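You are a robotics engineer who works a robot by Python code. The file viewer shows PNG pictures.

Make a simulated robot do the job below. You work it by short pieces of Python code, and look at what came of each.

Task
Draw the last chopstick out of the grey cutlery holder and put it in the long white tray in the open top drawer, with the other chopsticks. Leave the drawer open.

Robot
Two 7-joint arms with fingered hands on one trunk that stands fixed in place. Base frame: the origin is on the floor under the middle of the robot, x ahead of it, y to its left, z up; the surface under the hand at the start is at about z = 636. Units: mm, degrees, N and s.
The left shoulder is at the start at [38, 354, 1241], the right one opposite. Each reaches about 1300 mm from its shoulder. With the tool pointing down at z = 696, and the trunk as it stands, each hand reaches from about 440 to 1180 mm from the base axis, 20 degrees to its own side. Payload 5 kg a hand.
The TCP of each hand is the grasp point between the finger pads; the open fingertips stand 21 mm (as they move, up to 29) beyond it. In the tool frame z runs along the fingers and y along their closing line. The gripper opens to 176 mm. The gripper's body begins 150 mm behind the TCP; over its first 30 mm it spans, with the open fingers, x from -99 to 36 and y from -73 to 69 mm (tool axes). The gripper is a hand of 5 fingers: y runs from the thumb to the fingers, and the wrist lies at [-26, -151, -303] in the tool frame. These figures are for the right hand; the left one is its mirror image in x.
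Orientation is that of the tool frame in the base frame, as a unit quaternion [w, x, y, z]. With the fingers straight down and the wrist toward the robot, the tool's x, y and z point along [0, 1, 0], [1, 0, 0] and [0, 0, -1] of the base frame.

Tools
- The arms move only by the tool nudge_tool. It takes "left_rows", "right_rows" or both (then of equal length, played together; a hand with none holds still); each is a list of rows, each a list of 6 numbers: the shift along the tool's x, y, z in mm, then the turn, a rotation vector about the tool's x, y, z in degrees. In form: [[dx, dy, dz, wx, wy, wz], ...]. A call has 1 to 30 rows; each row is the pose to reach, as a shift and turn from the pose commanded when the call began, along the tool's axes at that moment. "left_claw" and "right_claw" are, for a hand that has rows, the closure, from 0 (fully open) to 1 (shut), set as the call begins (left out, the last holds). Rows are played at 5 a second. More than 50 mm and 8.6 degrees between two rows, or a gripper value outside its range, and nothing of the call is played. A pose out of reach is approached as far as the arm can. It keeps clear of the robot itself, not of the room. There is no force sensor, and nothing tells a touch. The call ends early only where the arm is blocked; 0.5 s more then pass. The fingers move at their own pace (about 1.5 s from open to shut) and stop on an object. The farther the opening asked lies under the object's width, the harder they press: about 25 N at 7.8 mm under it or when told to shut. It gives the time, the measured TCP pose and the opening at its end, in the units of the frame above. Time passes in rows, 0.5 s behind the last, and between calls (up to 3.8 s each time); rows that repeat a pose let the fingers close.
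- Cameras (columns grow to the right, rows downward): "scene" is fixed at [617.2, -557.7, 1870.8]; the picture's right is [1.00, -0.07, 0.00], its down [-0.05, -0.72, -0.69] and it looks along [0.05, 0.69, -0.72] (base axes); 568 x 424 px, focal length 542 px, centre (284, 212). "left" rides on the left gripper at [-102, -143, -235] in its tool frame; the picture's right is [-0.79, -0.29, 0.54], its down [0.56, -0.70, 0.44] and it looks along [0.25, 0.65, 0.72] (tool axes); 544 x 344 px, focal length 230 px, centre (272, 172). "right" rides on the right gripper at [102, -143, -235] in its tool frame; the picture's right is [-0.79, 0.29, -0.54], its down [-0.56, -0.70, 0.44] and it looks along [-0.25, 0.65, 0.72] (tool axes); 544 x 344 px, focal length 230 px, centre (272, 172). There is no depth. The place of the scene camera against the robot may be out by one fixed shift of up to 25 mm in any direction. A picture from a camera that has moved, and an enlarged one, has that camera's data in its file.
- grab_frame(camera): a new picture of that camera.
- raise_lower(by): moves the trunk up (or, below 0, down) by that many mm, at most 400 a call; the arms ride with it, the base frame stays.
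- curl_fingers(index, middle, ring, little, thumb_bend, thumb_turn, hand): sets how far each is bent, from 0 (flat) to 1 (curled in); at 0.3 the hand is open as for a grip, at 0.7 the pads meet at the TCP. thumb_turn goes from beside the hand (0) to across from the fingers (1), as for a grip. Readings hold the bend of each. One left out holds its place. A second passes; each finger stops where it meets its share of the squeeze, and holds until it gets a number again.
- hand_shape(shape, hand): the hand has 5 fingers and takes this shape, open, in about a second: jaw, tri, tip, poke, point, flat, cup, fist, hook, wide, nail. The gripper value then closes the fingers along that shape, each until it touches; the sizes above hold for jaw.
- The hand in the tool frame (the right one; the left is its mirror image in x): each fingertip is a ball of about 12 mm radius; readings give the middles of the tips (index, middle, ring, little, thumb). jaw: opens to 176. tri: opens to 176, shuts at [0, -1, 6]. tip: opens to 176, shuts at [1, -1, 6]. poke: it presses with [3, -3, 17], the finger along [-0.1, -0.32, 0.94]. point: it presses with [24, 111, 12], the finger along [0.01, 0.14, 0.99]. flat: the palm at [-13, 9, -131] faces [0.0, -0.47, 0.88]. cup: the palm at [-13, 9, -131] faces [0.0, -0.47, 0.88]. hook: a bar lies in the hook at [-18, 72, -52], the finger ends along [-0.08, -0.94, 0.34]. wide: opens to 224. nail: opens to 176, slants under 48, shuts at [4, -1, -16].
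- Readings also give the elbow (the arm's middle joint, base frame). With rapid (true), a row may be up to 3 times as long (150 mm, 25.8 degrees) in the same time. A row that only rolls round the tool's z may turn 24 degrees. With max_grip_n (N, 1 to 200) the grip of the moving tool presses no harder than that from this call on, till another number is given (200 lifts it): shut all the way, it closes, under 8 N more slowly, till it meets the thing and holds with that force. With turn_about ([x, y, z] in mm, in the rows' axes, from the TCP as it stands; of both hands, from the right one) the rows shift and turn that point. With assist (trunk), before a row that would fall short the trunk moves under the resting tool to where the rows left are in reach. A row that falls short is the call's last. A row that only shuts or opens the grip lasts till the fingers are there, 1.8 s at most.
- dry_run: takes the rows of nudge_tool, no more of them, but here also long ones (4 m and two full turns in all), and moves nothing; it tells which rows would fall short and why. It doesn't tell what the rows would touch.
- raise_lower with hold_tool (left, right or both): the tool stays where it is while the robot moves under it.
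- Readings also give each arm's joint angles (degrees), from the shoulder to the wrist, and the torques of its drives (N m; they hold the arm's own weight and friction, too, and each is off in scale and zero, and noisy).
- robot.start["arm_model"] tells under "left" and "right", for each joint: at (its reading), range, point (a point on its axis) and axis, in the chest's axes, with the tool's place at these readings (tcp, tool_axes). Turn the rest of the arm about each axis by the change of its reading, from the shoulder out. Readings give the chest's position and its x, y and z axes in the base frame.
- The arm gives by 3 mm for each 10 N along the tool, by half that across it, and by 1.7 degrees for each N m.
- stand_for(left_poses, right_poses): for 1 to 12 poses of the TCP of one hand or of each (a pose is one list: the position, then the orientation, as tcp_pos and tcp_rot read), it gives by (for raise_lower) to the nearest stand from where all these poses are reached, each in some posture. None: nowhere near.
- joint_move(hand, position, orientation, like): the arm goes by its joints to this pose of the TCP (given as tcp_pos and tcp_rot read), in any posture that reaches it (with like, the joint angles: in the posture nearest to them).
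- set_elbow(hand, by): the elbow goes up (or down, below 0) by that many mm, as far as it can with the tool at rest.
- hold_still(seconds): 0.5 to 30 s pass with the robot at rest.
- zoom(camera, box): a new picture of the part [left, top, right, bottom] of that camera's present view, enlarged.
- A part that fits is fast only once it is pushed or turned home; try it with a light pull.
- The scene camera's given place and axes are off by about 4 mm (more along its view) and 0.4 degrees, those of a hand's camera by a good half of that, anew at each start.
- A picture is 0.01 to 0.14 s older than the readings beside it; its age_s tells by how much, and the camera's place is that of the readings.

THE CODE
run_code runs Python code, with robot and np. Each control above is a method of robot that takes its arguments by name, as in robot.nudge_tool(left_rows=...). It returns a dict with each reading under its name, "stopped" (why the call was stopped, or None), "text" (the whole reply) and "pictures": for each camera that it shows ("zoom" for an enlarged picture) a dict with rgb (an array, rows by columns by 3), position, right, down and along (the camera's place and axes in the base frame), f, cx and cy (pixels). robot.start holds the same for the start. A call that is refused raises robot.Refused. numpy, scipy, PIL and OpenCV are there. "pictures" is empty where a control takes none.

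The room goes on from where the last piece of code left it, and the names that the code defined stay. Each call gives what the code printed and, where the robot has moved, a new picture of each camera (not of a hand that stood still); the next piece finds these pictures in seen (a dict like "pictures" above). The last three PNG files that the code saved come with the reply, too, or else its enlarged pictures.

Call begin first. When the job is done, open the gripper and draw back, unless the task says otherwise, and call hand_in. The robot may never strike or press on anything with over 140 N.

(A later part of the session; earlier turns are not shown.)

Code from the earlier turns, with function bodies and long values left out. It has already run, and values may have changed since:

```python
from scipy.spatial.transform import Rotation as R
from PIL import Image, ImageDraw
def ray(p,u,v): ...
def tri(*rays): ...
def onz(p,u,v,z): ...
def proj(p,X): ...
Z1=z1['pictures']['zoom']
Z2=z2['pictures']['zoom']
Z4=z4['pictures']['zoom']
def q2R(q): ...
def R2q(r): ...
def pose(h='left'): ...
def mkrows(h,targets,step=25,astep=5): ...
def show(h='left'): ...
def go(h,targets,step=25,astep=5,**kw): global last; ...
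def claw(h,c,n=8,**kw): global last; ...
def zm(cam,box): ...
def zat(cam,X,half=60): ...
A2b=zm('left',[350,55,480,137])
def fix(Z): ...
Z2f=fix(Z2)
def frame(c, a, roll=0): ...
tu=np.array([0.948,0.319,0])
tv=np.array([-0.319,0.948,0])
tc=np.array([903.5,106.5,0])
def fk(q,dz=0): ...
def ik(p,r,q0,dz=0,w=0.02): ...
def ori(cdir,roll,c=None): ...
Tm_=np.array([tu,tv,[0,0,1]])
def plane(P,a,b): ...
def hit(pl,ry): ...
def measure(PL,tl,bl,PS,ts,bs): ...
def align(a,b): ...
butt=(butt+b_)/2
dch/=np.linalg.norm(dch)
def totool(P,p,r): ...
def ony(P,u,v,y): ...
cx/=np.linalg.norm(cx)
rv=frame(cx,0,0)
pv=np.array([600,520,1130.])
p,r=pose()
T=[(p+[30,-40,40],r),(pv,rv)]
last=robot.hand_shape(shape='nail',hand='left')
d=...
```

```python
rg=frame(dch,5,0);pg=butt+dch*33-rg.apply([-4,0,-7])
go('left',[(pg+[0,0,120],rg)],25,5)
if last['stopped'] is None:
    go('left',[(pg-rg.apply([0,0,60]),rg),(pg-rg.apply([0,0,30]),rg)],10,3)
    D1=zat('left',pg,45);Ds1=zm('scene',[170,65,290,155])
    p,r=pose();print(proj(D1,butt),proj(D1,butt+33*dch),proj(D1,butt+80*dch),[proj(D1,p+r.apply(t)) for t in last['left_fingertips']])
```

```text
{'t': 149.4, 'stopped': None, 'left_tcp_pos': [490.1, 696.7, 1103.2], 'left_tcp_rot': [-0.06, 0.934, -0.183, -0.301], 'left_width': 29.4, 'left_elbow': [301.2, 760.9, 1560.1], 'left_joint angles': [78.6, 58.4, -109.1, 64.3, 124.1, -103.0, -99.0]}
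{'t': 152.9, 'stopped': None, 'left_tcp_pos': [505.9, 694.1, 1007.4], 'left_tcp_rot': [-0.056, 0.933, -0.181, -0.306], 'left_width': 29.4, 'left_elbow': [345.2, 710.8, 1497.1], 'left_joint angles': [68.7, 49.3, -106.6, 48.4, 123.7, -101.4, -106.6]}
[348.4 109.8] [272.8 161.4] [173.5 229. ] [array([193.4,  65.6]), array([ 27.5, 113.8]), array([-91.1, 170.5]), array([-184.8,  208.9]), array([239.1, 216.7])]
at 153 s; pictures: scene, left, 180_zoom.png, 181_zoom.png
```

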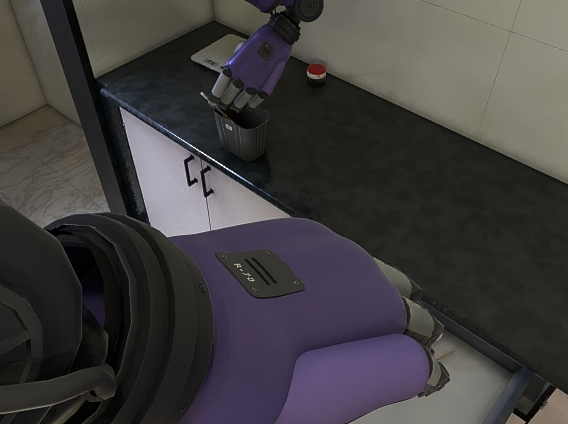

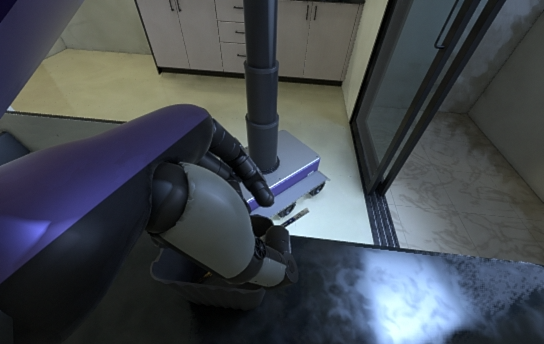

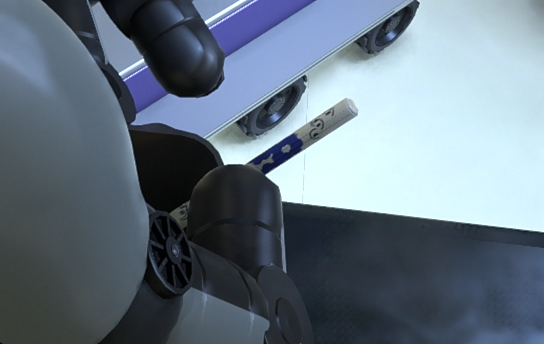

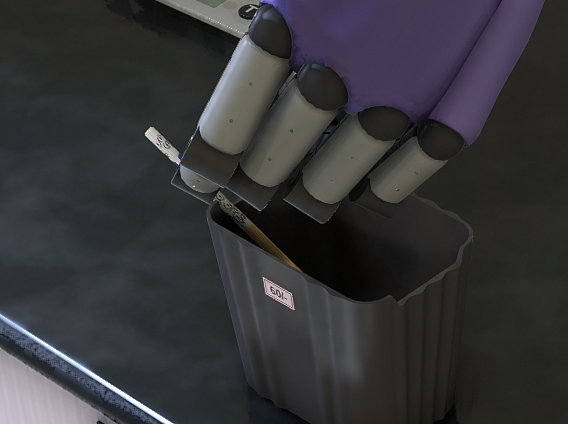

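```python
go('left',[(pg,rg)],5,3)
p,r=pose();print('stick pt in tool',r.inv().apply(butt+33*dch-p))
D2=zat('left',pg,40);Ds2=zm('scene',[170,65,270,140])
print(proj(D2,butt),proj(D2,butt+33*dch))
```

```text
{'t': 154.6, 'stopped': None, 'left_tcp_pos': [490.5, 699.3, 985.0], 'left_tcp_rot': [-0.063, 0.934, -0.183, -0.299], 'left_width': 29.4, 'left_elbow': [337.4, 716.7, 1492.4], 'left_joint angles': [68.3, 50.3, -108.8, 50.6, 124.0, -98.1, -107.2]}
stick pt in tool [-3.81178583  1.07863093 -6.0688697 ]
[362.   98.3] [272.8 161.8]
at 155 s; pictures: scene, left, 185_zoom.png, 186_zoom.png
```

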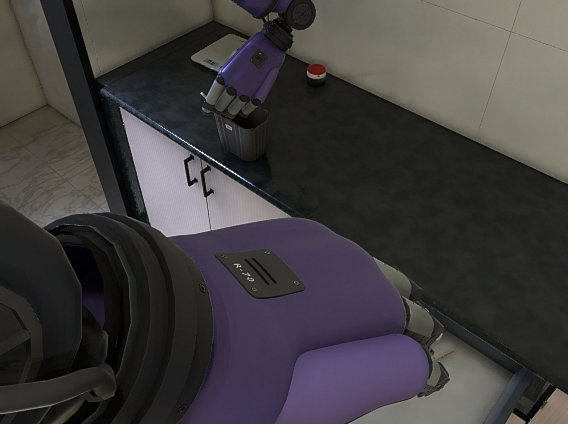

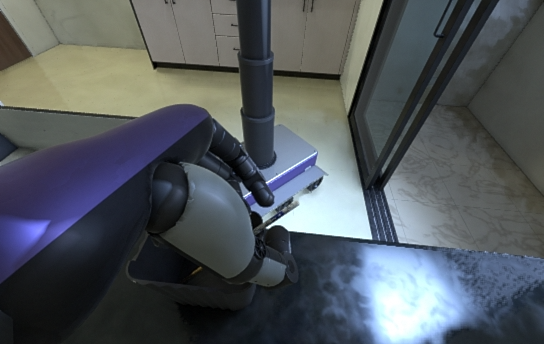

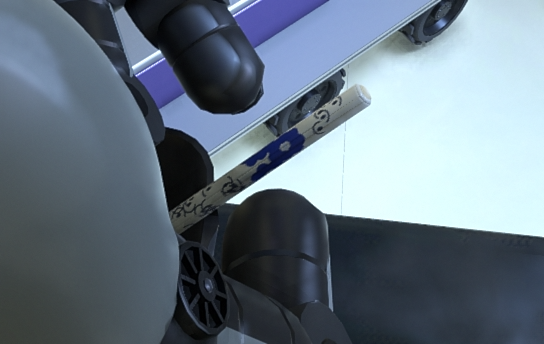

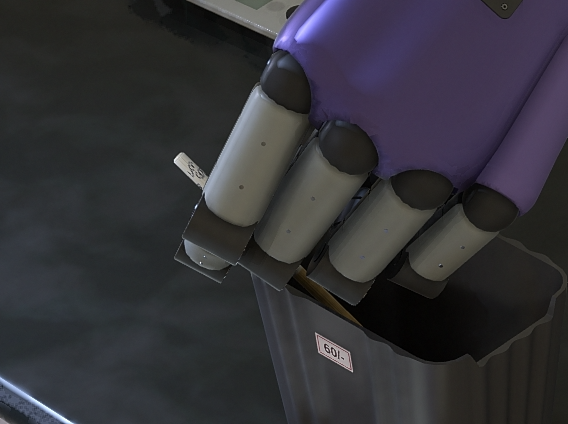

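```python
claw('left',1.0,n=14,max_grip_n=5);show()
box=[225,185,315,255]
D3=zm('left',box)
last=robot.hold_still(seconds=4);print(last['left_fingertips'],last['left_width'])
D4=zm('left',box);Ds4=zm('scene',[170,65,270,140])
```

```text
1.0 0.0 [0.74, 0.99, 1.0, 1.0, 0.4, 1.0] [[-5.8, 8.6, -13.9], [15.3, -5.1, -98.7], [44.4, -9.9, -111.8], [63.8, -10.9, -120.2], [-4.4, -14.8, -18.0]]
{'t': 158.5, 'stopped': None, 'left_tcp_pos': [490.7, 699.1, 985.1], 'left_tcp_rot': [-0.061, 0.934, -0.182, -0.3], 'left_width': 0.0, 'left_elbow': [333.9, 717.3, 1491.8], 'left_joint angles': [68.3, 50.3, -108.7, 50.6, 124.1, -98.1, -107.3]}
[[-6.0, 10.4, -14.1], [15.3, -5.1, -98.7], [43.8, -7.9, -111.2], [63.8, -10.9, -120.2], [-4.4, -14.8, -18.0]] 0.0
at 163 s; pictures: scene, left, 189_zoom.png, 191_zoom.png, 192_zoom.png
```

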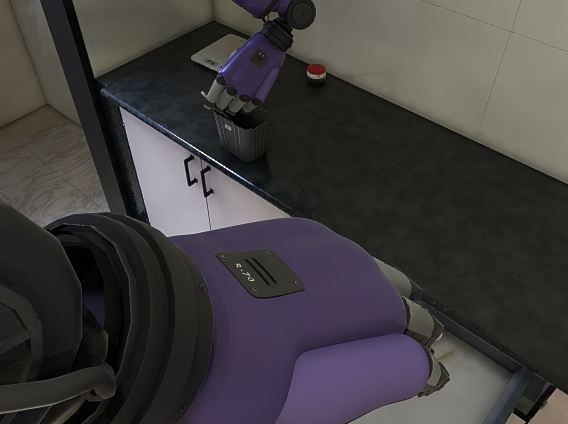

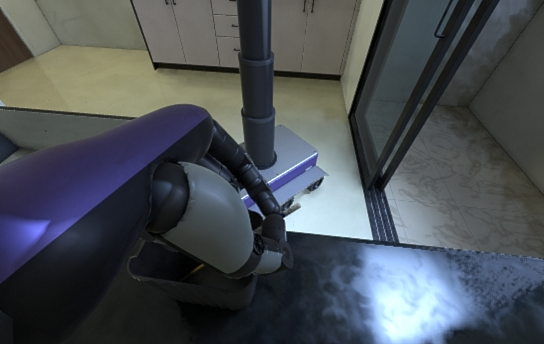

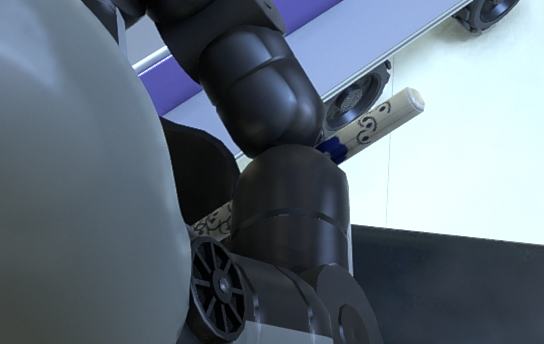

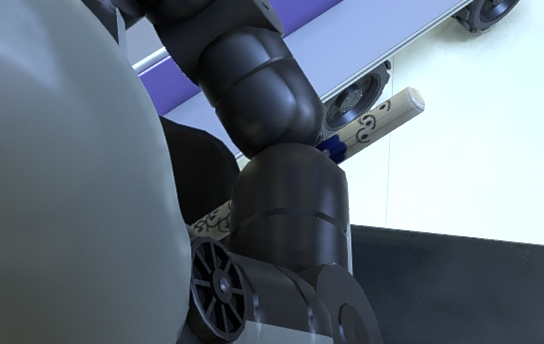

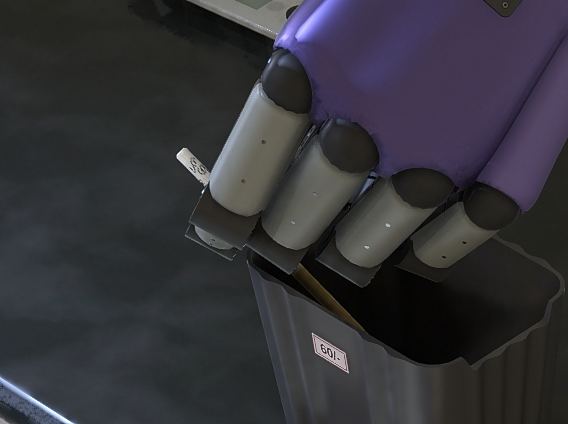

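```python
p,r=pose()
go('left',[(p+[0,0,10],None),(p-dch*22+[0,0,25],None)],5,3);print(last['left_fingertips'])
box2=[150,170,350,320]
D5=zm('left',box2)
last=robot.hold_still(seconds=5);print(last['left_fingertips'],last['left_width'])
D6=zm('left',box2);Ds6=zm('scene',[170,65,270,140])
```

```text
{'t': 164.7, 'stopped': None, 'left_tcp_pos': [474.9, 705.2, 1025.3], 'left_tcp_rot': [-0.06, 0.935, -0.181, -0.3], 'left_width': 0.0, 'left_elbow': [310.2, 746.2, 1520.0], 'left_joint angles': [71.0, 55.8, -107.6, 58.8, 122.7, -98.9, -103.4]}
[[-6.0, 10.4, -14.1], [15.3, -5.1, -98.7], [43.8, -7.9, -111.2], [63.8, -10.9, -120.2], [-4.4, -14.8, -18.0]]
[[-6.0, 10.4, -14.1], [15.3, -5.1, -98.7], [43.8, -7.9, -111.2], [63.8, -10.9, -120.2], [-4.4, -14.8, -18.0]] 0.0
at 170 s; pictures: scene, left, 195_zoom.png, 197_zoom.png, 198_zoom.png
```

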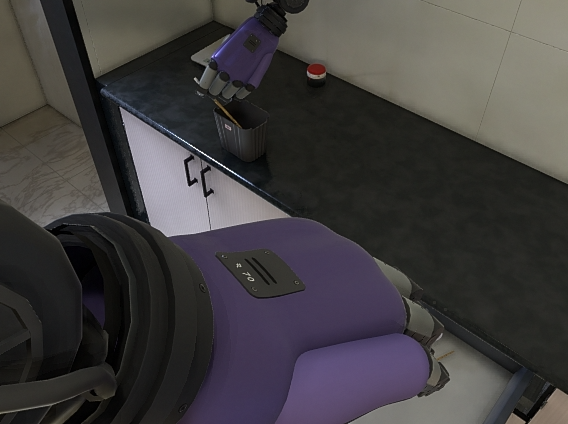

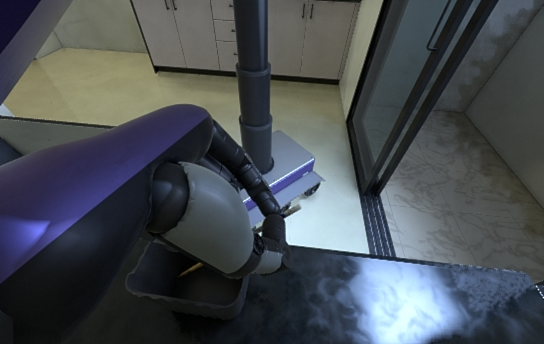

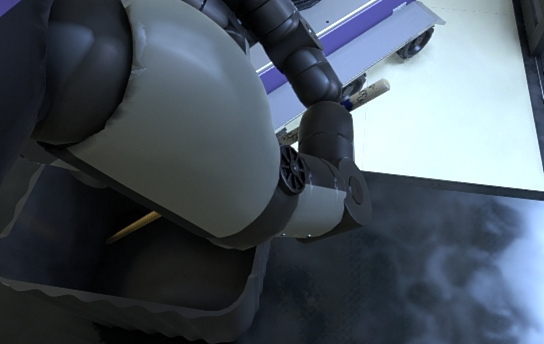

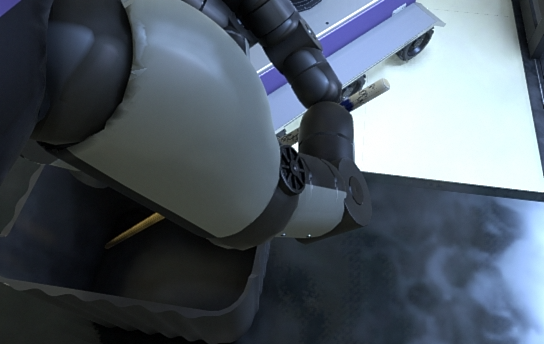

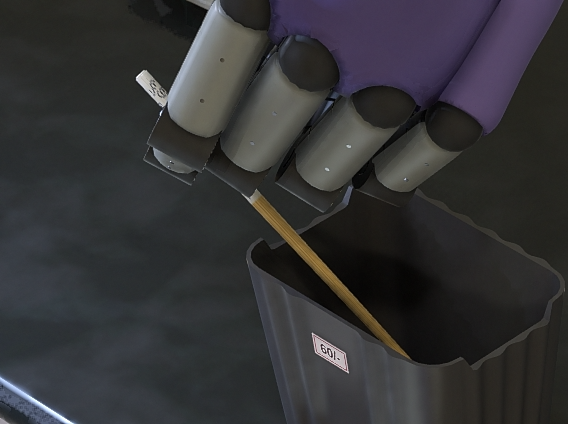

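```python
ims=[]
for i in range(3):
    last=robot.hold_still(seconds=4)
    x=zm('left',box2);ims.append(x['rgb'])
print(last['left_fingertips'])
g=lambda im:(255*(im/255.)**0.6).astype(np.uint8)
al=[D5['rgb'],D6['rgb']]+ims
Image.fromarray(np.vstack([np.hstack([g(im[200:280,90:190]) for im in al]),np.hstack([g(im[60:140,310:410]) for im in al])])).resize((1500,480),Image.LANCZOS).save('drift.png')
```

```text
[[-6.7, 9.0, -14.0], [15.3, -5.4, -98.7], [43.8, -7.9, -111.2], [63.8, -10.9, -120.2], [-3.6, -15.6, -17.5]]
at 182 s; pictures: scene, drift.png
```

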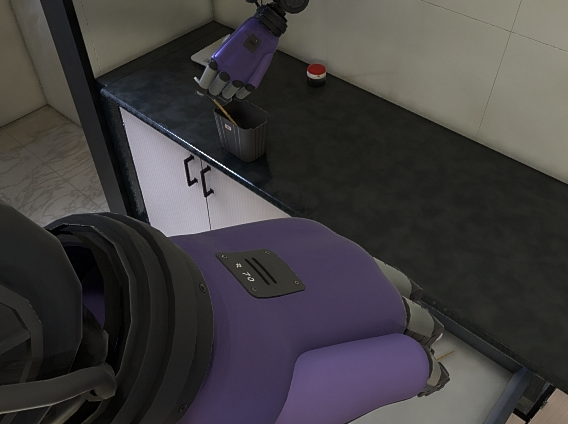

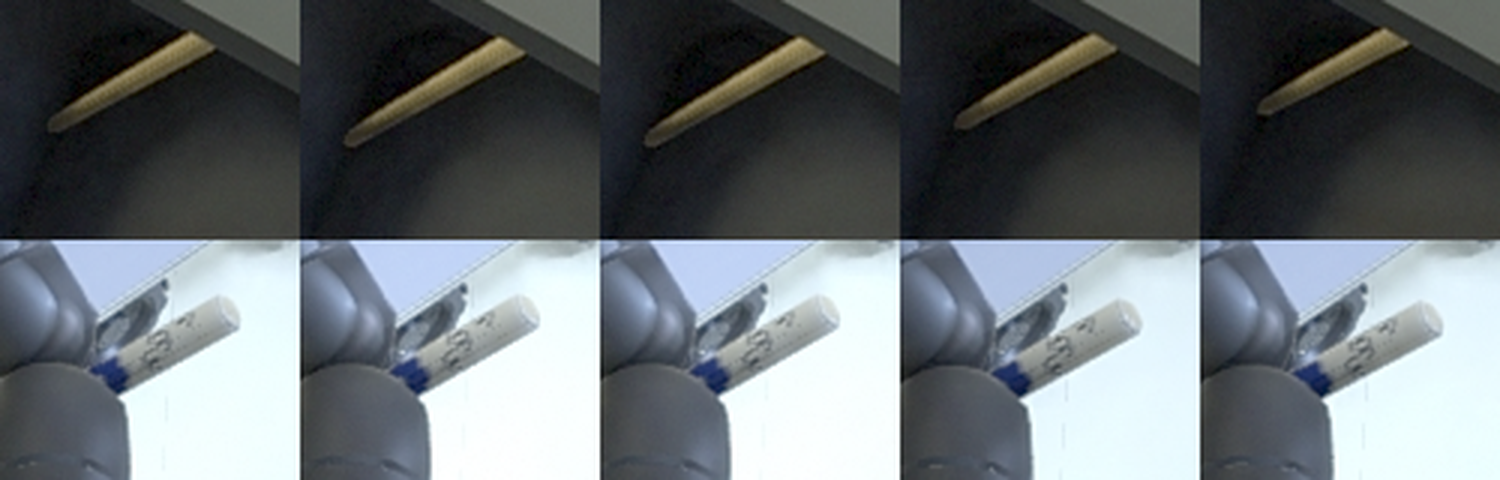

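```python
p,r=pose()
c1=np.array([np.cos(np.radians(-10)),np.sin(np.radians(-10)),-0.25]);c1/=np.linalg.norm(c1)
T1=[(p-dch*20+[0,0,100],r)]
T2=[(np.array([500,650,1160.]),frame(c1,3,5))]
T3=[(np.array([660,330,1150.]),frame(tu,3,10))]
d=robot.dry_run(left_rows=mkrows('left',T1+T2+T3,40,8));print(d['text'])
if 'short' not in d['text']:
    go('left',T1+T2,12,3);print(last['left_fingertips'])
    E1=zm('left',box2);Es1=zm('scene',[170,10,310,115])
```

```text
every row is in reach
left fingertips at the last pose, as now bent (base frame): [[655.0, 316.0, 1162.0], [671.0, 320.0, 1249.0], [698.0, 329.0, 1264.0], [716.0, 336.0, 1274.0], [649.0, 339.0, 1169.0]]
{'t': 186.1, 'stopped': None, 'left_tcp_pos': [499.4, 649.3, 1159.2], 'left_tcp_rot': [-0.051, 0.99, -0.095, -0.092], 'left_width': 0.0, 'left_elbow': [150.0, 835.8, 1605.7], 'left_joint angles': [84.1, 78.8, -101.5, 93.6, 120.8, -81.7, -89.7]}
[[-6.7, 9.0, -14.0], [15.6, -4.1, -99.9], [43.8, -7.9, -111.2], [63.8, -10.9, -120.2], [-3.6, -15.6, -17.5]]
at 186 s; pictures: scene, left, 209_zoom.png, 210_zoom.png
```

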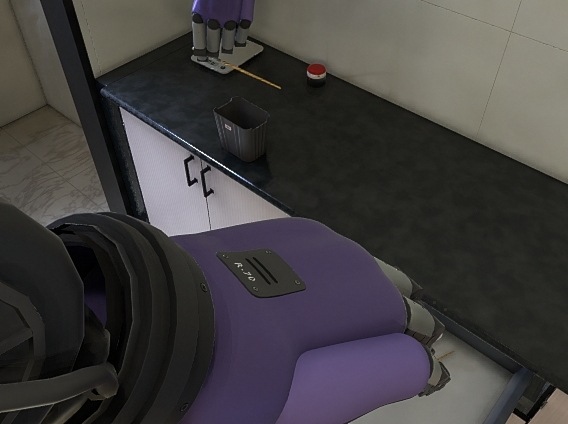

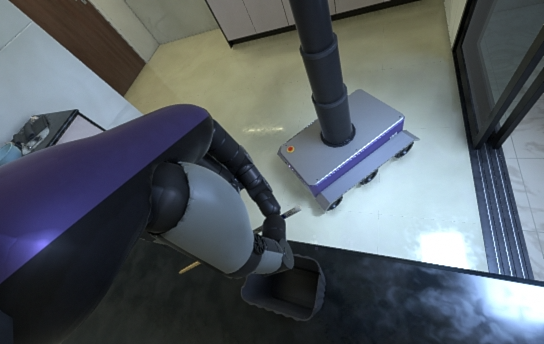

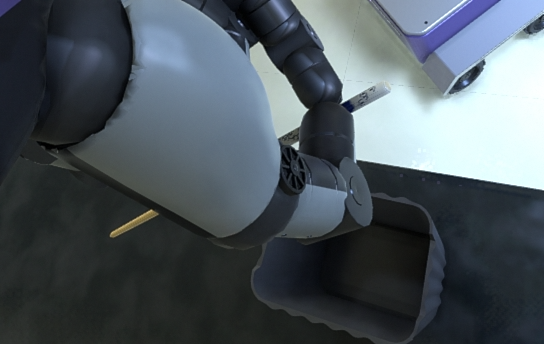

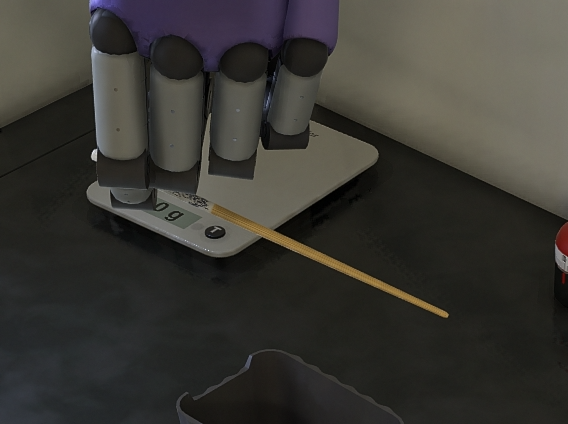

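```python
def meas2(PL,tl,bl,PS,ts):
    p,r=pose()
    tip,e=tri(ray(PL,*tl),ray(fix(PS),*ts));tt=r.inv().apply(tip-p)
    TL=totool(PL,p,r);o,d=ray(TL,*bl)
    b=(tt-o)@d;cc=np.sqrt(236**2-(np.linalg.norm(tt-o)**2-b*b))
    bs=[o+d*(b-cc),o+d*(b+cc)];bu=min(bs,key=lambda x:np.linalg.norm(x))
    c=(tt-bu)/236;print('tip',tip,e,'tool tip',tt.round(1),'butt',bu.round(1),'c',c.round(3),'dir',r.apply(c).round(3));return tt,bu,c
tt,bu,c=meas2(E1,(111,236),(387,87),Es1,(448,316))
go('left',[(np.array([690,380,1130.]),frame(tu,3,10))],18,3)
if last['stopped'] is None:
    last=robot.raise_lower(by=-300,hold_tool='left');show();print(last['right_tcp_pos'],last['chest position'],last['left_fingertips'])
    rr=frame(tu,3,10);pr=tc-80*tu+8*tv+[0,0,692]
    print(robot.dry_run(left_rows=mkrows('left',[(pr-tu*110+[0,0,260],rr),(pr-tu*110+[0,0,110],rr),(pr+[0,0,50],rr),(pr,rr)],40,8))['text'])
    E2=zm('left',box2)
```

```text
tip [ 679.4  590.  1098.4] [2.1, 2.1] tool tip [196.   27.5  21.4] butt [-36.6  -4.   -3.2] c [0.986 0.133 0.104] dir [ 0.907 -0.294 -0.302]
{'t': 190.5, 'stopped': None, 'left_tcp_pos': [688.8, 379.2, 1130.9], 'left_tcp_rot': [-0.092, 0.983, 0.159, 0.012], 'left_width': 0.0, 'left_elbow': [316.9, 758.9, 1606.2], 'left_joint angles': [86.8, 58.0, -105.6, 102.2, 96.0, -47.2, -33.4]}
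{'t': 195.6, 'stopped': None, 'left_tcp_pos': [689.2, 379.5, 1131.3], 'left_tcp_rot': [-0.091, 0.983, 0.159, 0.014], 'left_width': 0.0, 'left_elbow': [297.1, 769.1, 1407.6], 'left_joint angles': [107.9, 60.4, -95.2, 105.0, 109.3, -70.5, -29.1]}
[617.2, -380.4, 1153.2] [27.3, -0.7, 1334.2] [[-5.4, 10.1, -13.7], [15.6, -4.1, -99.9], [43.8, -7.9, -111.2], [63.8, -10.9, -120.2], [-3.6, -14.9, -17.0]]
every row is in reach
left fingertips at the last pose, as now bent (base frame): [[822.0, 75.0, 703.0], [838.0, 80.0, 791.0], [865.0, 89.0, 805.0], [883.0, 97.0, 815.0], [817.0, 98.0, 710.0]]
at 196 s; pictures: scene, right, left, 215_zoom.png
```

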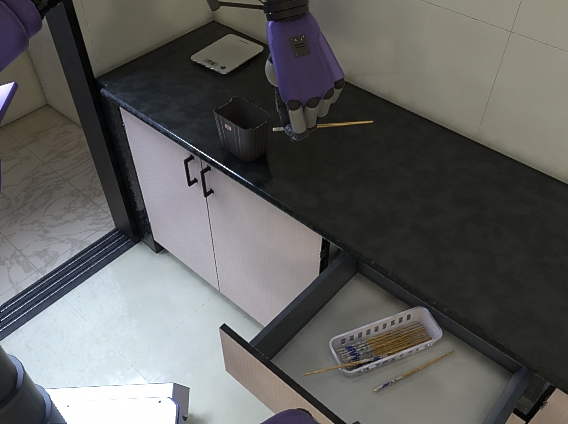

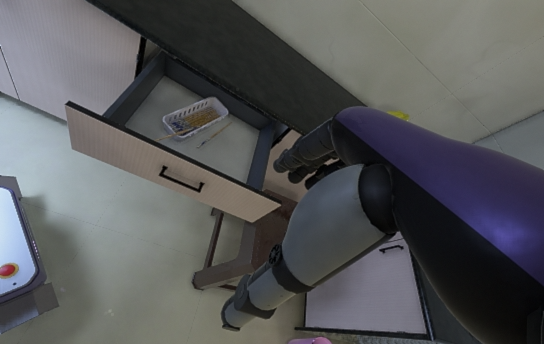

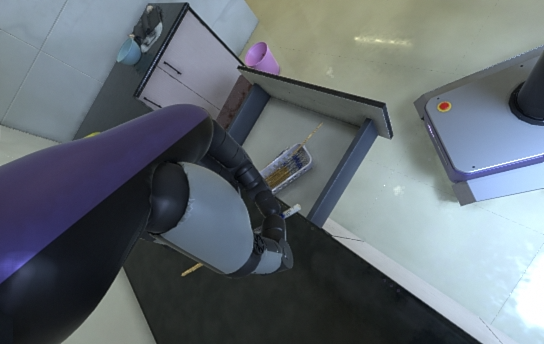

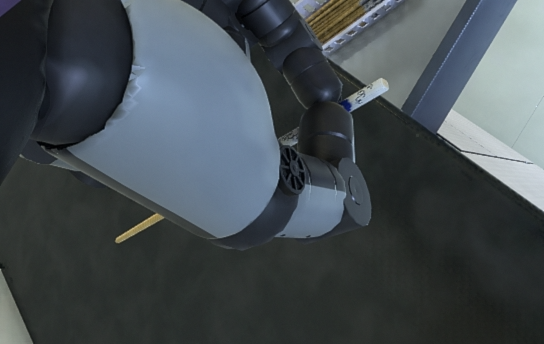

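```python
Es2=zm('scene',[265,80,385,170])
Et=zm('left',[240,120,350,205])
Er=zm('right',[150,85,240,155])
```

```text
at 196 s; pictures: 217_zoom.png, 218_zoom.png, 219_zoom.png
```

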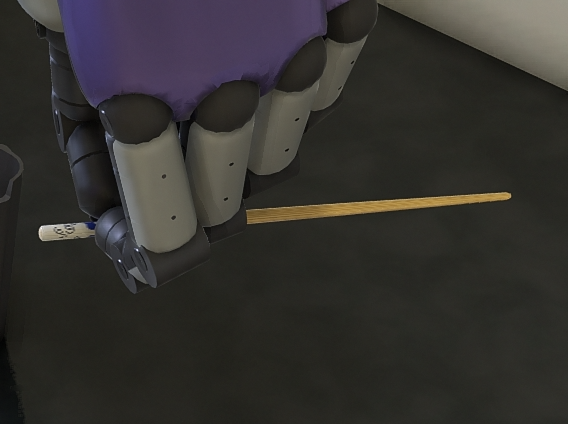

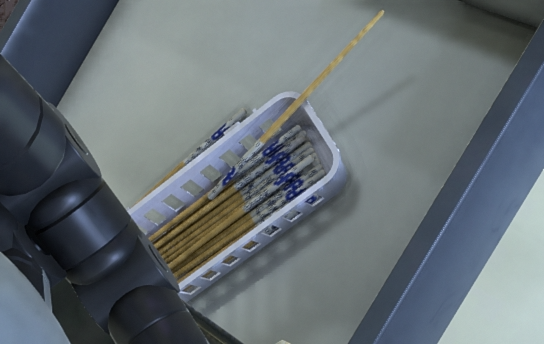

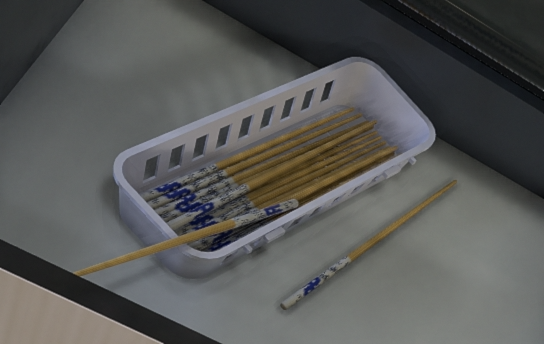

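```python
tt,bu,c=meas2(E2,(116,241),(385,85),Es2,(511,196))
p,r=pose();X,e=tri(ray(E2,385,85),ray(fix(Es2),39,234));print('butt tri',r.inv().apply(X-p).round(1),e)
def tr(X): return (Tm_@(np.array(X)-tc)).round(1)
X,e=tri(ray(Et,382,12),ray(Z2f,40,302),ray(Z4,260,311),ray(A2b,525,118));print('rim tip',tr(X),e)
X,e=tri(ray(Et,210,197),ray(Z2f,291,243),ray(Z4,266,143),ray(A2b,196,151),ray(Er,297,203));print('rim butt',tr(X),e)
for z in (693,):
    print('Et near',[tr(onz(Et,u,v,z)) for u,v in [(305,102),(322,127),(336,152)]],'left',[tr(onz(Et,u,v,z)) for u,v in [(320,185),(185,283)]],'right',[tr(onz(Et,u,v,z)) for u,v in [(270,102),(135,210)]])
    print('Er near',[tr(onz(Er,u,v,z)) for u,v in [(120,180),(175,240)]],'left',[tr(onz(Er,u,v,z)) for u,v in [(135,149),(335,63)]],'right',[tr(onz(Er,u,v,z)) for u,v in [(230,249),(425,146)]],'far',[tr(onz(Er,u,v,z)) for u,v in [(378,68),(428,122)]])
print('pile butts',[tr(onz(Et,u,v,660)) for u,v in [(299,128),(310,146),(313,157),(324,173)]])
print('pile tips',[tr(onz(Er,u,v,658)) for u,v in [(352,109),(375,124),(395,151)]])
def lay(c,pitch,roll):
    # tool orientation putting the stick along the tray, tip down by pitch
    cd=tu*np.cos(np.radians(pitch))-np.array([0,0,np.sin(np.radians(pitch))])
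    return frame(cd,0,roll)*align(c,np.array([1.,0,0]))
for pitch,roll in ((0,10),(4,10),(6,12)):
    rr=lay(c,pitch,roll);gp=bu+33*c;pr=tc+(-118+33)*tu+8*tv+[0,0,695]-rr.apply(gp)
    print(pitch,roll,'tcp',pr.round(),'tip',tr(pr+rr.apply(tt)),'butt',tr(pr+rr.apply(bu)))
    for n,t in dict(thumbIP=[-3,-57,-21],thumbball=[-4,-15,-17],idxDIP=[-6,38,-24],idxball=[-6,10,-14],midDIP=[15,1,-54],midPIP=[15,50,-54],little=[101,70,-130],little2=[101,-20,-130],heel=[101,-75,-180],heel2=[80,-116,-226],wrist=[26,-151,-303]).items():
        X=pr+rr.apply(t);print('   ',n,tr(X),'to edge',round((1088-X[0]-X[1])/1.414))
```

```text
tip [ 880.5  422.5 1113.6] [3.6, 3.6] tool tip [193.9  23.3  25. ] butt [-37.4  -7.1 -10.6] c [0.98  0.129 0.151] dir [ 0.971  0.212 -0.115]
butt tri [-39.3  -6.5  -8.9] [2.2, 2.2]
rim tip [-232.5  -27.9  729.9] [4.1, 1.1, 3.7, 1.1]
rim butt [ -3.8 -31.2 658.7] [2.9, 6.1, 1.6, 1.8, 6.1]
Et near [array([-130.8,  -27.1,  693. ]), array([-131.5,    4. ,  693. ]), array([-129.9,   32.3,  693. ])] left [array([-103.5,   48.9,  693. ]), array([ 46.3,  48.3, 693. ])] right [array([-104.5,  -50.1,  693. ]), array([ 60.1, -47.6, 693. ])]
Er near [array([-134.8,   23.2,  693. ]), array([-135.7,  -33.3,  693. ])] left [array([-107.5,   39.9,  693. ]), array([101.7,  41.2, 693. ])] right [array([-106.9,  -57.6,  693. ]), array([113.7, -58.7, 693. ])] far [array([136.4,  22. , 693. ]), array([136.7, -41.2, 693. ])]
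pile butts [array([-108.5,  -30.3,  660. ]), array([-108.3,   -7.8,  660. ]), array([-105.4,    3.4,  660. ]), array([-106.1,   23.4,  660. ])]
pile tips [array([113.2,  14.1, 658. ]), array([121.5,  -7.1, 658. ]), array([117. , -37.2, 658. ])]
0 10 tcp [827.  88. 690.] tip [118.   8. 695.] butt [-118.    8.  695.]
    thumbIP [-92.3  58.4 719.1] to edge 112
    thumbball [-87.3  17.9 708.2] to edge 125
    idxDIP [-83.5 -35.4 706.1] to edge 146
    idxball [-85.5  -6.2 700.9] to edge 135
    midDIP [-72.2  -2.5 744.8] to edge 121
    midPIP [-65.9 -50.5 736.9] to edge 137
    little [  9.6 -75.2 822.2] to edge 80
    little2 [ -2.   12.9 836.8] to edge 51
    heel [-16.6  57.6 894.3] to edge 44
    heel2 [-49.5  87.3 942.1] to edge 61
    wrist [-118.5  102.2 1013.4] to edge 116
4 10 tcp [826.  88. 690.] tip [117.5   8.  680.8] butt [-118.     8.   697.3]
    thumbIP [-90.6  58.4 719.5] to edge 110
    thumbball [-86.3  17.9 708.3] to edge 125
    idxDIP [-82.7 -35.4 705.9] to edge 145
    idxball [-85.1  -6.2 700.9] to edge 134
    midDIP [-68.7  -2.5 743.8] to edge 118
    midPIP [-63.  -50.5 735.4] to edge 134
    little [ 18.2 -75.2 815.3] to edge 72
    little2 [  7.7  12.9 830.7] to edge 43
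    heel [ -2.9  57.6 889.1] to edge 32
    heel2 [-32.3  87.3 939. ] to edge 45
    wrist [ -96.2  102.2 1014.9] to edge 96
6 12 tcp [826.  88. 689.] tip [116.9   8.  673.8] butt [-117.9    8.   698.4]
    thumbIP [-89.5  57.5 721.5] to edge 110
    thumbball [-85.8  17.5 708.7] to edge 124
    idxDIP [-82.5 -35.8 704.3] to edge 145
    idxball [-85.   -6.4 700.4] to edge 134
    midDIP [-67.1  -4.2 742.8] to edge 117
    midPIP [-61.8 -51.9 732.6] to edge 134
    little [ 22.  -79.6 808.6] to edge 71
    little2 [ 12.4   7.9 827.4] to edge 41
    heel [  4.   50.7 887.7] to edge 29
    heel2 [-23.5  78.6 939.6] to edge 41
    wrist [ -84.7   91.  1018.2] to edge 91
at 196 s; pictures: none, as the robot has not moved
```

```python
rr=lay(c,3,5);gp=bu+33*c
def at(du,z,v=8): return tc+(-114+33+du)*tu+v*tv+[0,0,z]-rr.apply(gp)
T=[(at(-110,1000),rr),(at(-110,800),rr)]
d=robot.dry_run(left_rows=mkrows('left',T+[(at(-40,755),rr),(at(0,730),rr),(at(0,698),rr)],40,8));print(d['text'])
if 'short' not in d['text']:
    go('left',T[:1],18,3)
    if last['stopped'] is None: go('left',T[1:],14,3)
    print(last['left_fingertips'])
    F1=zm('left',box2);Fs1=zm('scene',[280,270,460,405])
```

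```text
every row is in reach
left fingertips at the last pose, as now bent (base frame): [[828.0, 75.0, 704.0], [835.0, 87.0, 793.0], [859.0, 101.0, 808.0], [875.0, 111.0, 820.0], [820.0, 99.0, 710.0]]
{'t': 200.1, 'stopped': None, 'left_tcp_pos': [727.1, 52.4, 996.3], 'left_tcp_rot': [-0.054, 0.974, 0.218, 0.042], 'left_width': 0.0, 'left_elbow': [470.2, 585.1, 1391.5], 'left_joint angles': [99.8, 31.3, -101.7, 104.0, 82.7, -49.9, 9.9]}
{'t': 203.5, 'stopped': None, 'left_tcp_pos': [725.3, 54.2, 792.2], 'left_tcp_rot': [-0.052, 0.973, 0.221, 0.044], 'left_width': 0.0, 'left_elbow': [481.5, 563.6, 1278.5], 'left_joint angles': [86.2, 28.6, -108.2, 98.2, 66.2, -39.2, 14.7]}
[[-6.3, 8.6, -14.1], [15.6, -4.1, -99.9], [43.8, -7.9, -111.2], [63.8, -10.9, -120.2], [-3.2, -14.5, -16.6]]
at 203 s; pictures: scene, left, 223_zoom.png, 224_zoom.png
```

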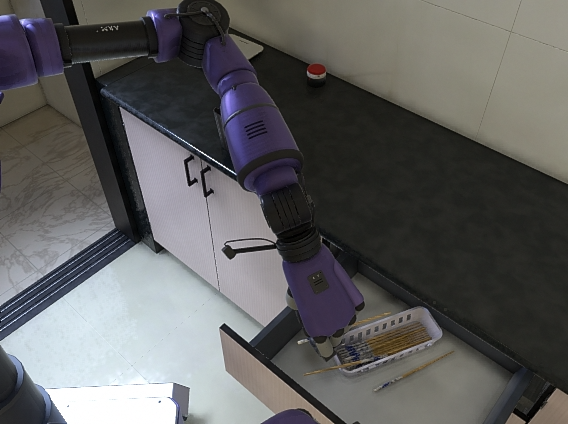

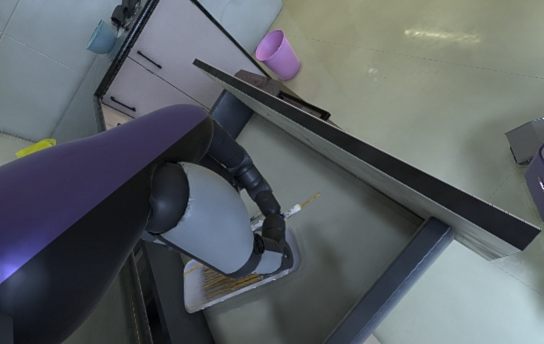

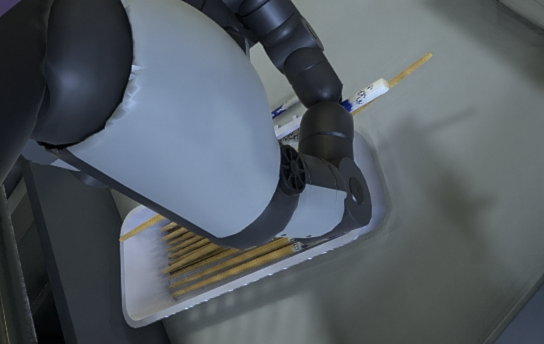

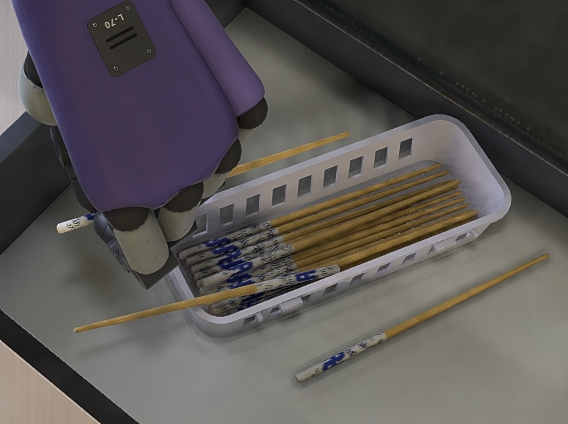

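```python
tt,bu,c=meas2(F1,(120,239),(385,85),Fs1,(349,134))
p,r=pose();X,e=tri(ray(F1,385,85),ray(fix(Fs1),58,228));print('butt tri',r.inv().apply(X-p).round(1),tr(X),e,'tip',tr(p+r.apply(tt)))
rr=lay(c,3,5);gp=bu+33*c
go('left',[(at(-45,755),rr),(at(0,735),rr)],10,2)
F2=zm('left',[130,150,360,330]);Fs2=zm('scene',[300,285,460,405]);Fr2=zm('right',[150,85,240,155])
```

```text
tip [903.1 117.8 790.9] [0.4, 0.4] tool tip [186.7  20.3  20.1] butt [-42.9 -13.7 -22.7] c [0.973 0.144 0.181] dir [ 0.948  0.307 -0.086]
butt tri [-42.3 -11.6 -19.2] [-230.7   12.   807.6] [0.3, 0.3] tip [  3.2  10.8 790.9]
{'t': 206.9, 'stopped': None, 'left_tcp_pos': [839.5, 88.1, 719.0], 'left_tcp_rot': [-0.054, 0.971, 0.227, 0.059], 'left_width': 0.0, 'left_elbow': [487.2, 522.6, 1233.7], 'left_joint angles': [81.7, 23.6, -108.6, 77.4, 79.3, -32.5, -6.1]}
at 207 s; pictures: scene, left, 227_zoom.png, 228_zoom.png, 229_zoom.png
```

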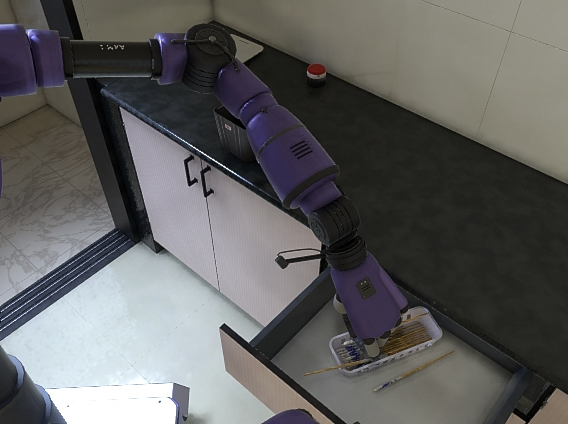

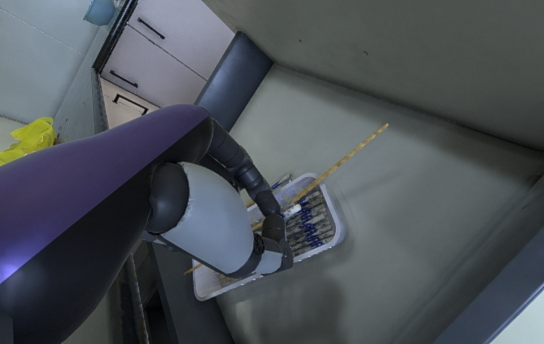

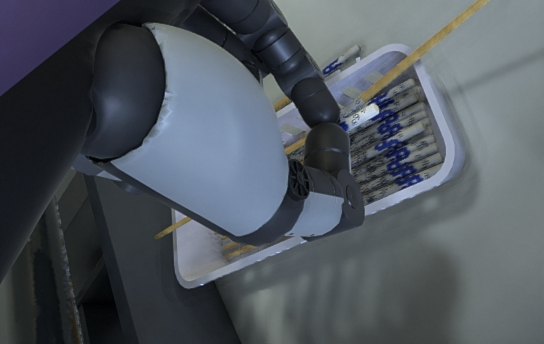

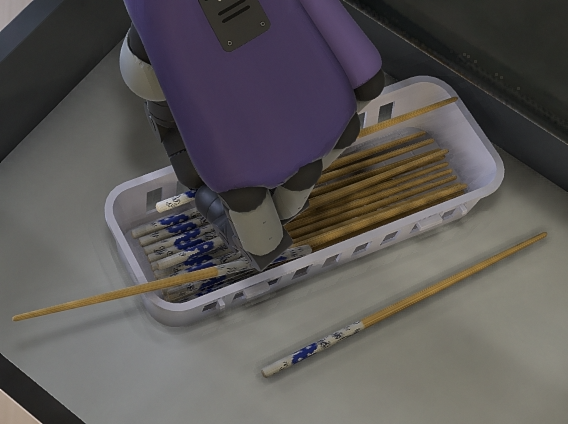

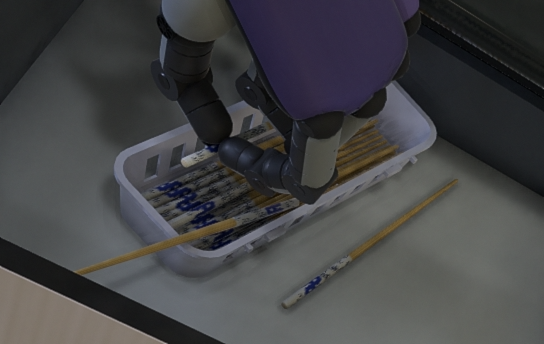

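```python
p,r=pose()
# local correction of the scene and right cameras from the unmoved rim-stick tip
for nm,(a1,a2,a3) in dict(butt=((377,109),(158,208),(183,162)),tip=((156,237),(457,99),None)).items():
    X,e=tri(ray(F2,*a1),ray(fix(Fs2),*a2));print(nm,tr(X),e,'tool',r.inv().apply(X-p).round(1))
    if a3: X,e=tri(ray(F2,*a1),ray(Fr2,*a3));print('  w right',tr(X),e,'tool',r.inv().apply(X-p).round(1))
print('floor butt',tr(tri(ray(F2,359,48),ray(fix(Fs2),263,372))[0]),tr(tri(ray(F2,359,48),ray(Fr2,283,305))[0]),tr([857.1,-2.7,657.4]))
print('near rim',[tr(onz(F2,u,v,693)) for u,v in [(415,62),(432,105),(447,150)]],'left',[tr(onz(F2,u,v,693)) for u,v in [(425,185),(205,279)]],'far',[tr(onz(F2,u,v,693)) for u,v in [(174,222),(177,268)]])
print('scene near',[tr(onz(fix(Fs2),u,v,693)) for u,v in [(110,220),(145,292)]],'far',[tr(onz(fix(Fs2),u,v,693)) for u,v in [(452,93),(498,158)]])
print('nominal butt',tr(p+r.apply([-37.5,-6.5,-9])),'grip',tr(p+r.apply([-5,-2.5,-5])))
for n,t in dict(thumbIP=[-3,-57,-21],idxDIP=[-6,38,-24],idxball=[-6,10,-14]).items(): print(n,tr(p+r.apply(t)))
```

```text
butt [-112.3    7.9  731.7] [1.0, 1.0] tool [-42.5 -12.2 -17.9]
  w right [-105.2    2.2  718.9] [0.4, 0.4] tool [-38.1  -4.6  -4.9]
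tip [121.3   9.2 724. ] [0.9, 0.9] tool [185.9  19.6  19.6]
floor butt [-74.8 -88.3 649.7] [-67.  -97.8 634.5] [-78.8 -88.7 657.4]
near rim [array([-130.2,  -26.5,  693. ]), array([-129.5,    5.8,  693. ]), array([-127.5,   35.2,  693. ])] left [array([-106.2,   48.6,  693. ]), array([104.1,  48.1, 693. ])] far [array([141.2,  -8.6, 693. ]), array([140.2,  30.5, 693. ])]
scene near [array([-134.7,   30.7,  693. ]), array([-136.5,  -26.1,  693. ])] far [array([136.8,  29.1, 693. ]), array([137. , -28.8, 693. ])]
nominal butt [-105.4    3.7  723.2] grip [-72.4   4.3 723.4]
thumbIP [-80.1  56.9 743.8]
idxDIP [-70.2 -37.6 738.9]
idxball [-72.8  -9.  731.2]
at 207 s; pictures: none, as the robot has not moved
```

```python
p,r=pose();g0=np.array([-5,-2.5,-5.]);G=p+r.apply(g0)
r2=R.from_rotvec(tv*np.radians(2.5))*r
G1=G-5*tu+3*tv+[0,0,-8];G2=G-5*tu+3*tv+[0,0,-28]
print('tip ->',tr(G2+r2.apply(np.array([191.5,25,28])-g0)))
for n,t in dict(thumbIP=[-3,-57,-21],idxDIP=[-6,38,-24],little2=[101,-20,-130],heel=[101,-75,-180]).items():
    X=G2+r2.apply(t-g0);print(n,tr(X),round((1088-X[0]-X[1])/1.414))
go('left',[(G1-r2.apply(g0),r2),(G2-r2.apply(g0),r2)],5,1.5)
p,r=pose();print('grip',tr(p+r.apply(g0)))
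F3=zm('left',[130,150,360,330]);Fs3=zm('scene',[300,285,460,405]);Fr3=zm('right',[150,85,240,155])
```

```text
tip -> [123.1   8.4 679.3]
thumbIP [-84.2  59.9 716.1] 104
idxDIP [-74.5 -34.6 710.8] 137
little2 [ 14.3  26.1 831.1] 31
heel [  2.7  75.6 885.3] 19
{'t': 208.7, 'stopped': None, 'left_tcp_pos': [833.5, 88.6, 692.7], 'left_tcp_rot': [-0.05, 0.972, 0.225, 0.041], 'left_width': 0.0, 'left_elbow': [488.4, 520.1, 1213.6], 'left_joint angles': [78.9, 23.1, -107.3, 74.4, 83.0, -32.0, -10.9]}
grip [-77.8   6.7 697.3]
at 209 s; pictures: scene, left, 232_zoom.png, 233_zoom.png, 234_zoom.png
```

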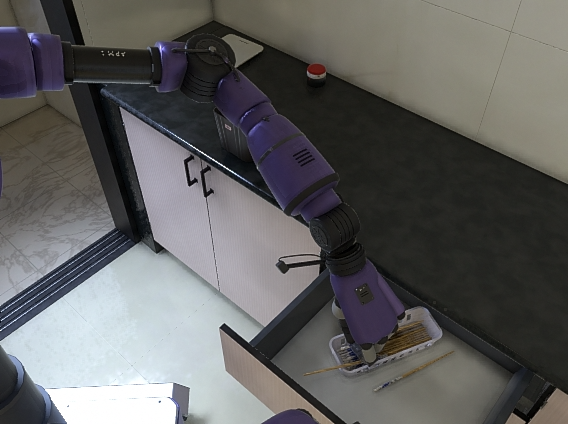

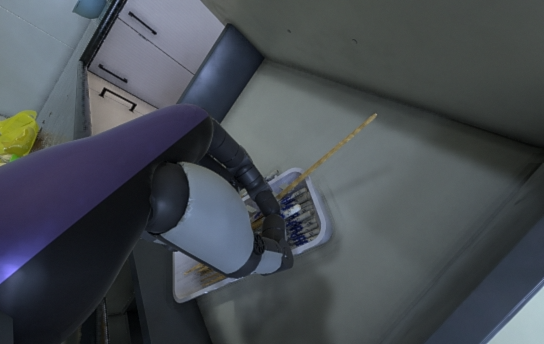

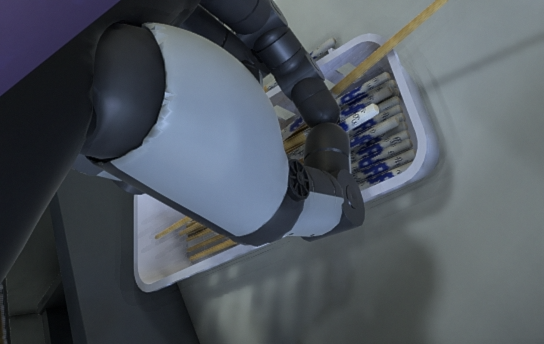

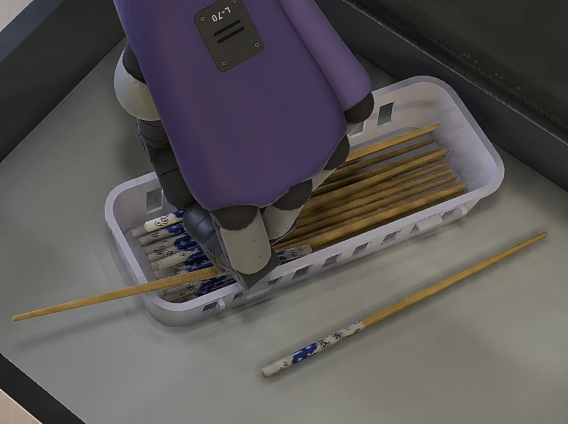

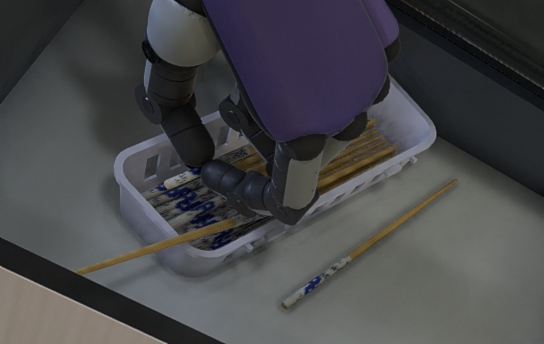

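```python
p,r=pose()
go('left',[(p+[0,0,-5],None)],3,1.5)
claw('left',0.9,n=10)
F4=zm('left',[130,150,360,330]);Fs4=zm('scene',[300,285,460,405]);Fr4=zm('right',[150,85,240,155])
```

```text
{'t': 210.2, 'stopped': None, 'left_tcp_pos': [833.9, 88.0, 686.1], 'left_tcp_rot': [-0.05, 0.972, 0.225, 0.042], 'left_width': 0.0, 'left_elbow': [487.8, 516.4, 1214.4], 'left_joint angles': [78.6, 22.8, -108.1, 73.8, 83.4, -31.1, -11.2]}
0.9 17.5 [0.72, 0.93, 0.95, 0.96, 0.38, 1.0] [[-4.2, 22.4, -13.9], [14.6, -6.2, -82.2], [42.7, -13.0, -97.2], [63.7, -14.9, -107.5], [-4.7, -23.4, -17.2]]
at 213 s; pictures: scene, left, 238_zoom.png, 239_zoom.png, 240_zoom.png
```

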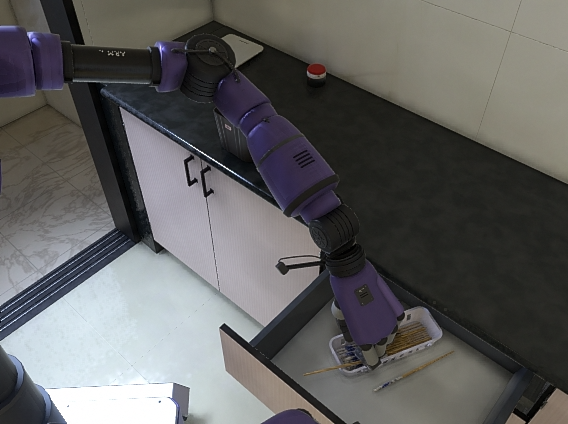

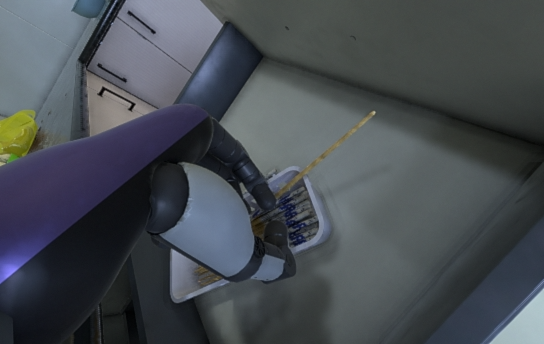

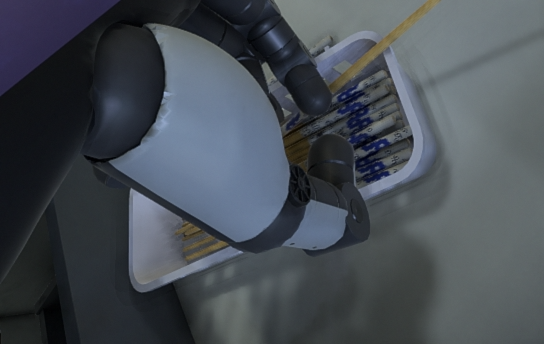

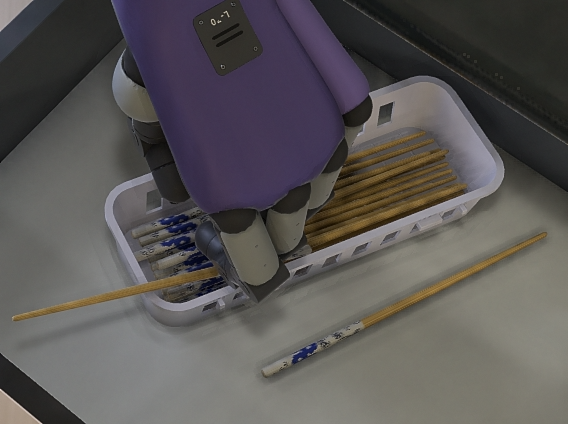

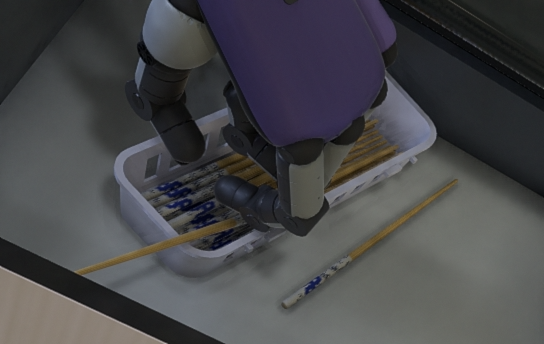

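```python
p,r=pose()
go('left',[(p+[0,0,50]-5*tu,None),(p+[0,0,130]-60*tu,None)],12,3)
G1=zat('left',tc+[0,0,665],70)
p,r=pose()
go('left',[(p+[-40,0,150],None),(p+[-170,170,330],None)],25,4)
last=robot.hand_shape(shape='jaw',hand='left');claw('left',0.0,n=5)
Gs=zm('scene',[290,280,480,410]);Gh=zm('scene',[180,70,300,170]);Gr=zm('right',[150,85,240,155])
Image.fromarray(np.vstack([np.hstack([Z2['rgb'],Gs['rgb']]),np.hstack([Z1['rgb'],Gh['rgb']])])).save('before_after.png')
Image.fromarray(np.hstack([Er['rgb'],Gr['rgb']])).resize((1632,516),Image.LANCZOS).save('right_ba.png')
Image.fromarray(G1['rgb']).save('g1.png')
```

```text
{'t': 216.5, 'stopped': None, 'left_tcp_pos': [777.4, 69.7, 817.5], 'left_tcp_rot': [-0.054, 0.972, 0.227, 0.04], 'left_width': 17.5, 'left_elbow': [483.1, 556.7, 1296.7], 'left_joint angles': [89.2, 27.8, -108.2, 92.0, 76.8, -38.7, 5.2]}
{'t': 220.9, 'stopped': None, 'left_tcp_pos': [607.3, 238.6, 1146.1], 'left_tcp_rot': [-0.052, 0.971, 0.228, 0.04], 'left_width': 17.5, 'left_elbow': [307.2, 757.5, 1441.5], 'left_joint angles': [114.1, 57.6, -98.0, 124.2, 97.9, -59.9, 2.4]}
0.0 168.3 [0.32, 0.3, 0.3, 0.3, 0.33, 0.97] [[-11.3, 93.2, 8.5], [19.1, 99.5, 7.0], [47.8, 101.0, 0.8], [74.9, 98.5, -33.2], [-0.9, -101.1, 3.8]]
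at 224 s; pictures: scene, left, before_after.png, right_ba.png, g1.png
```

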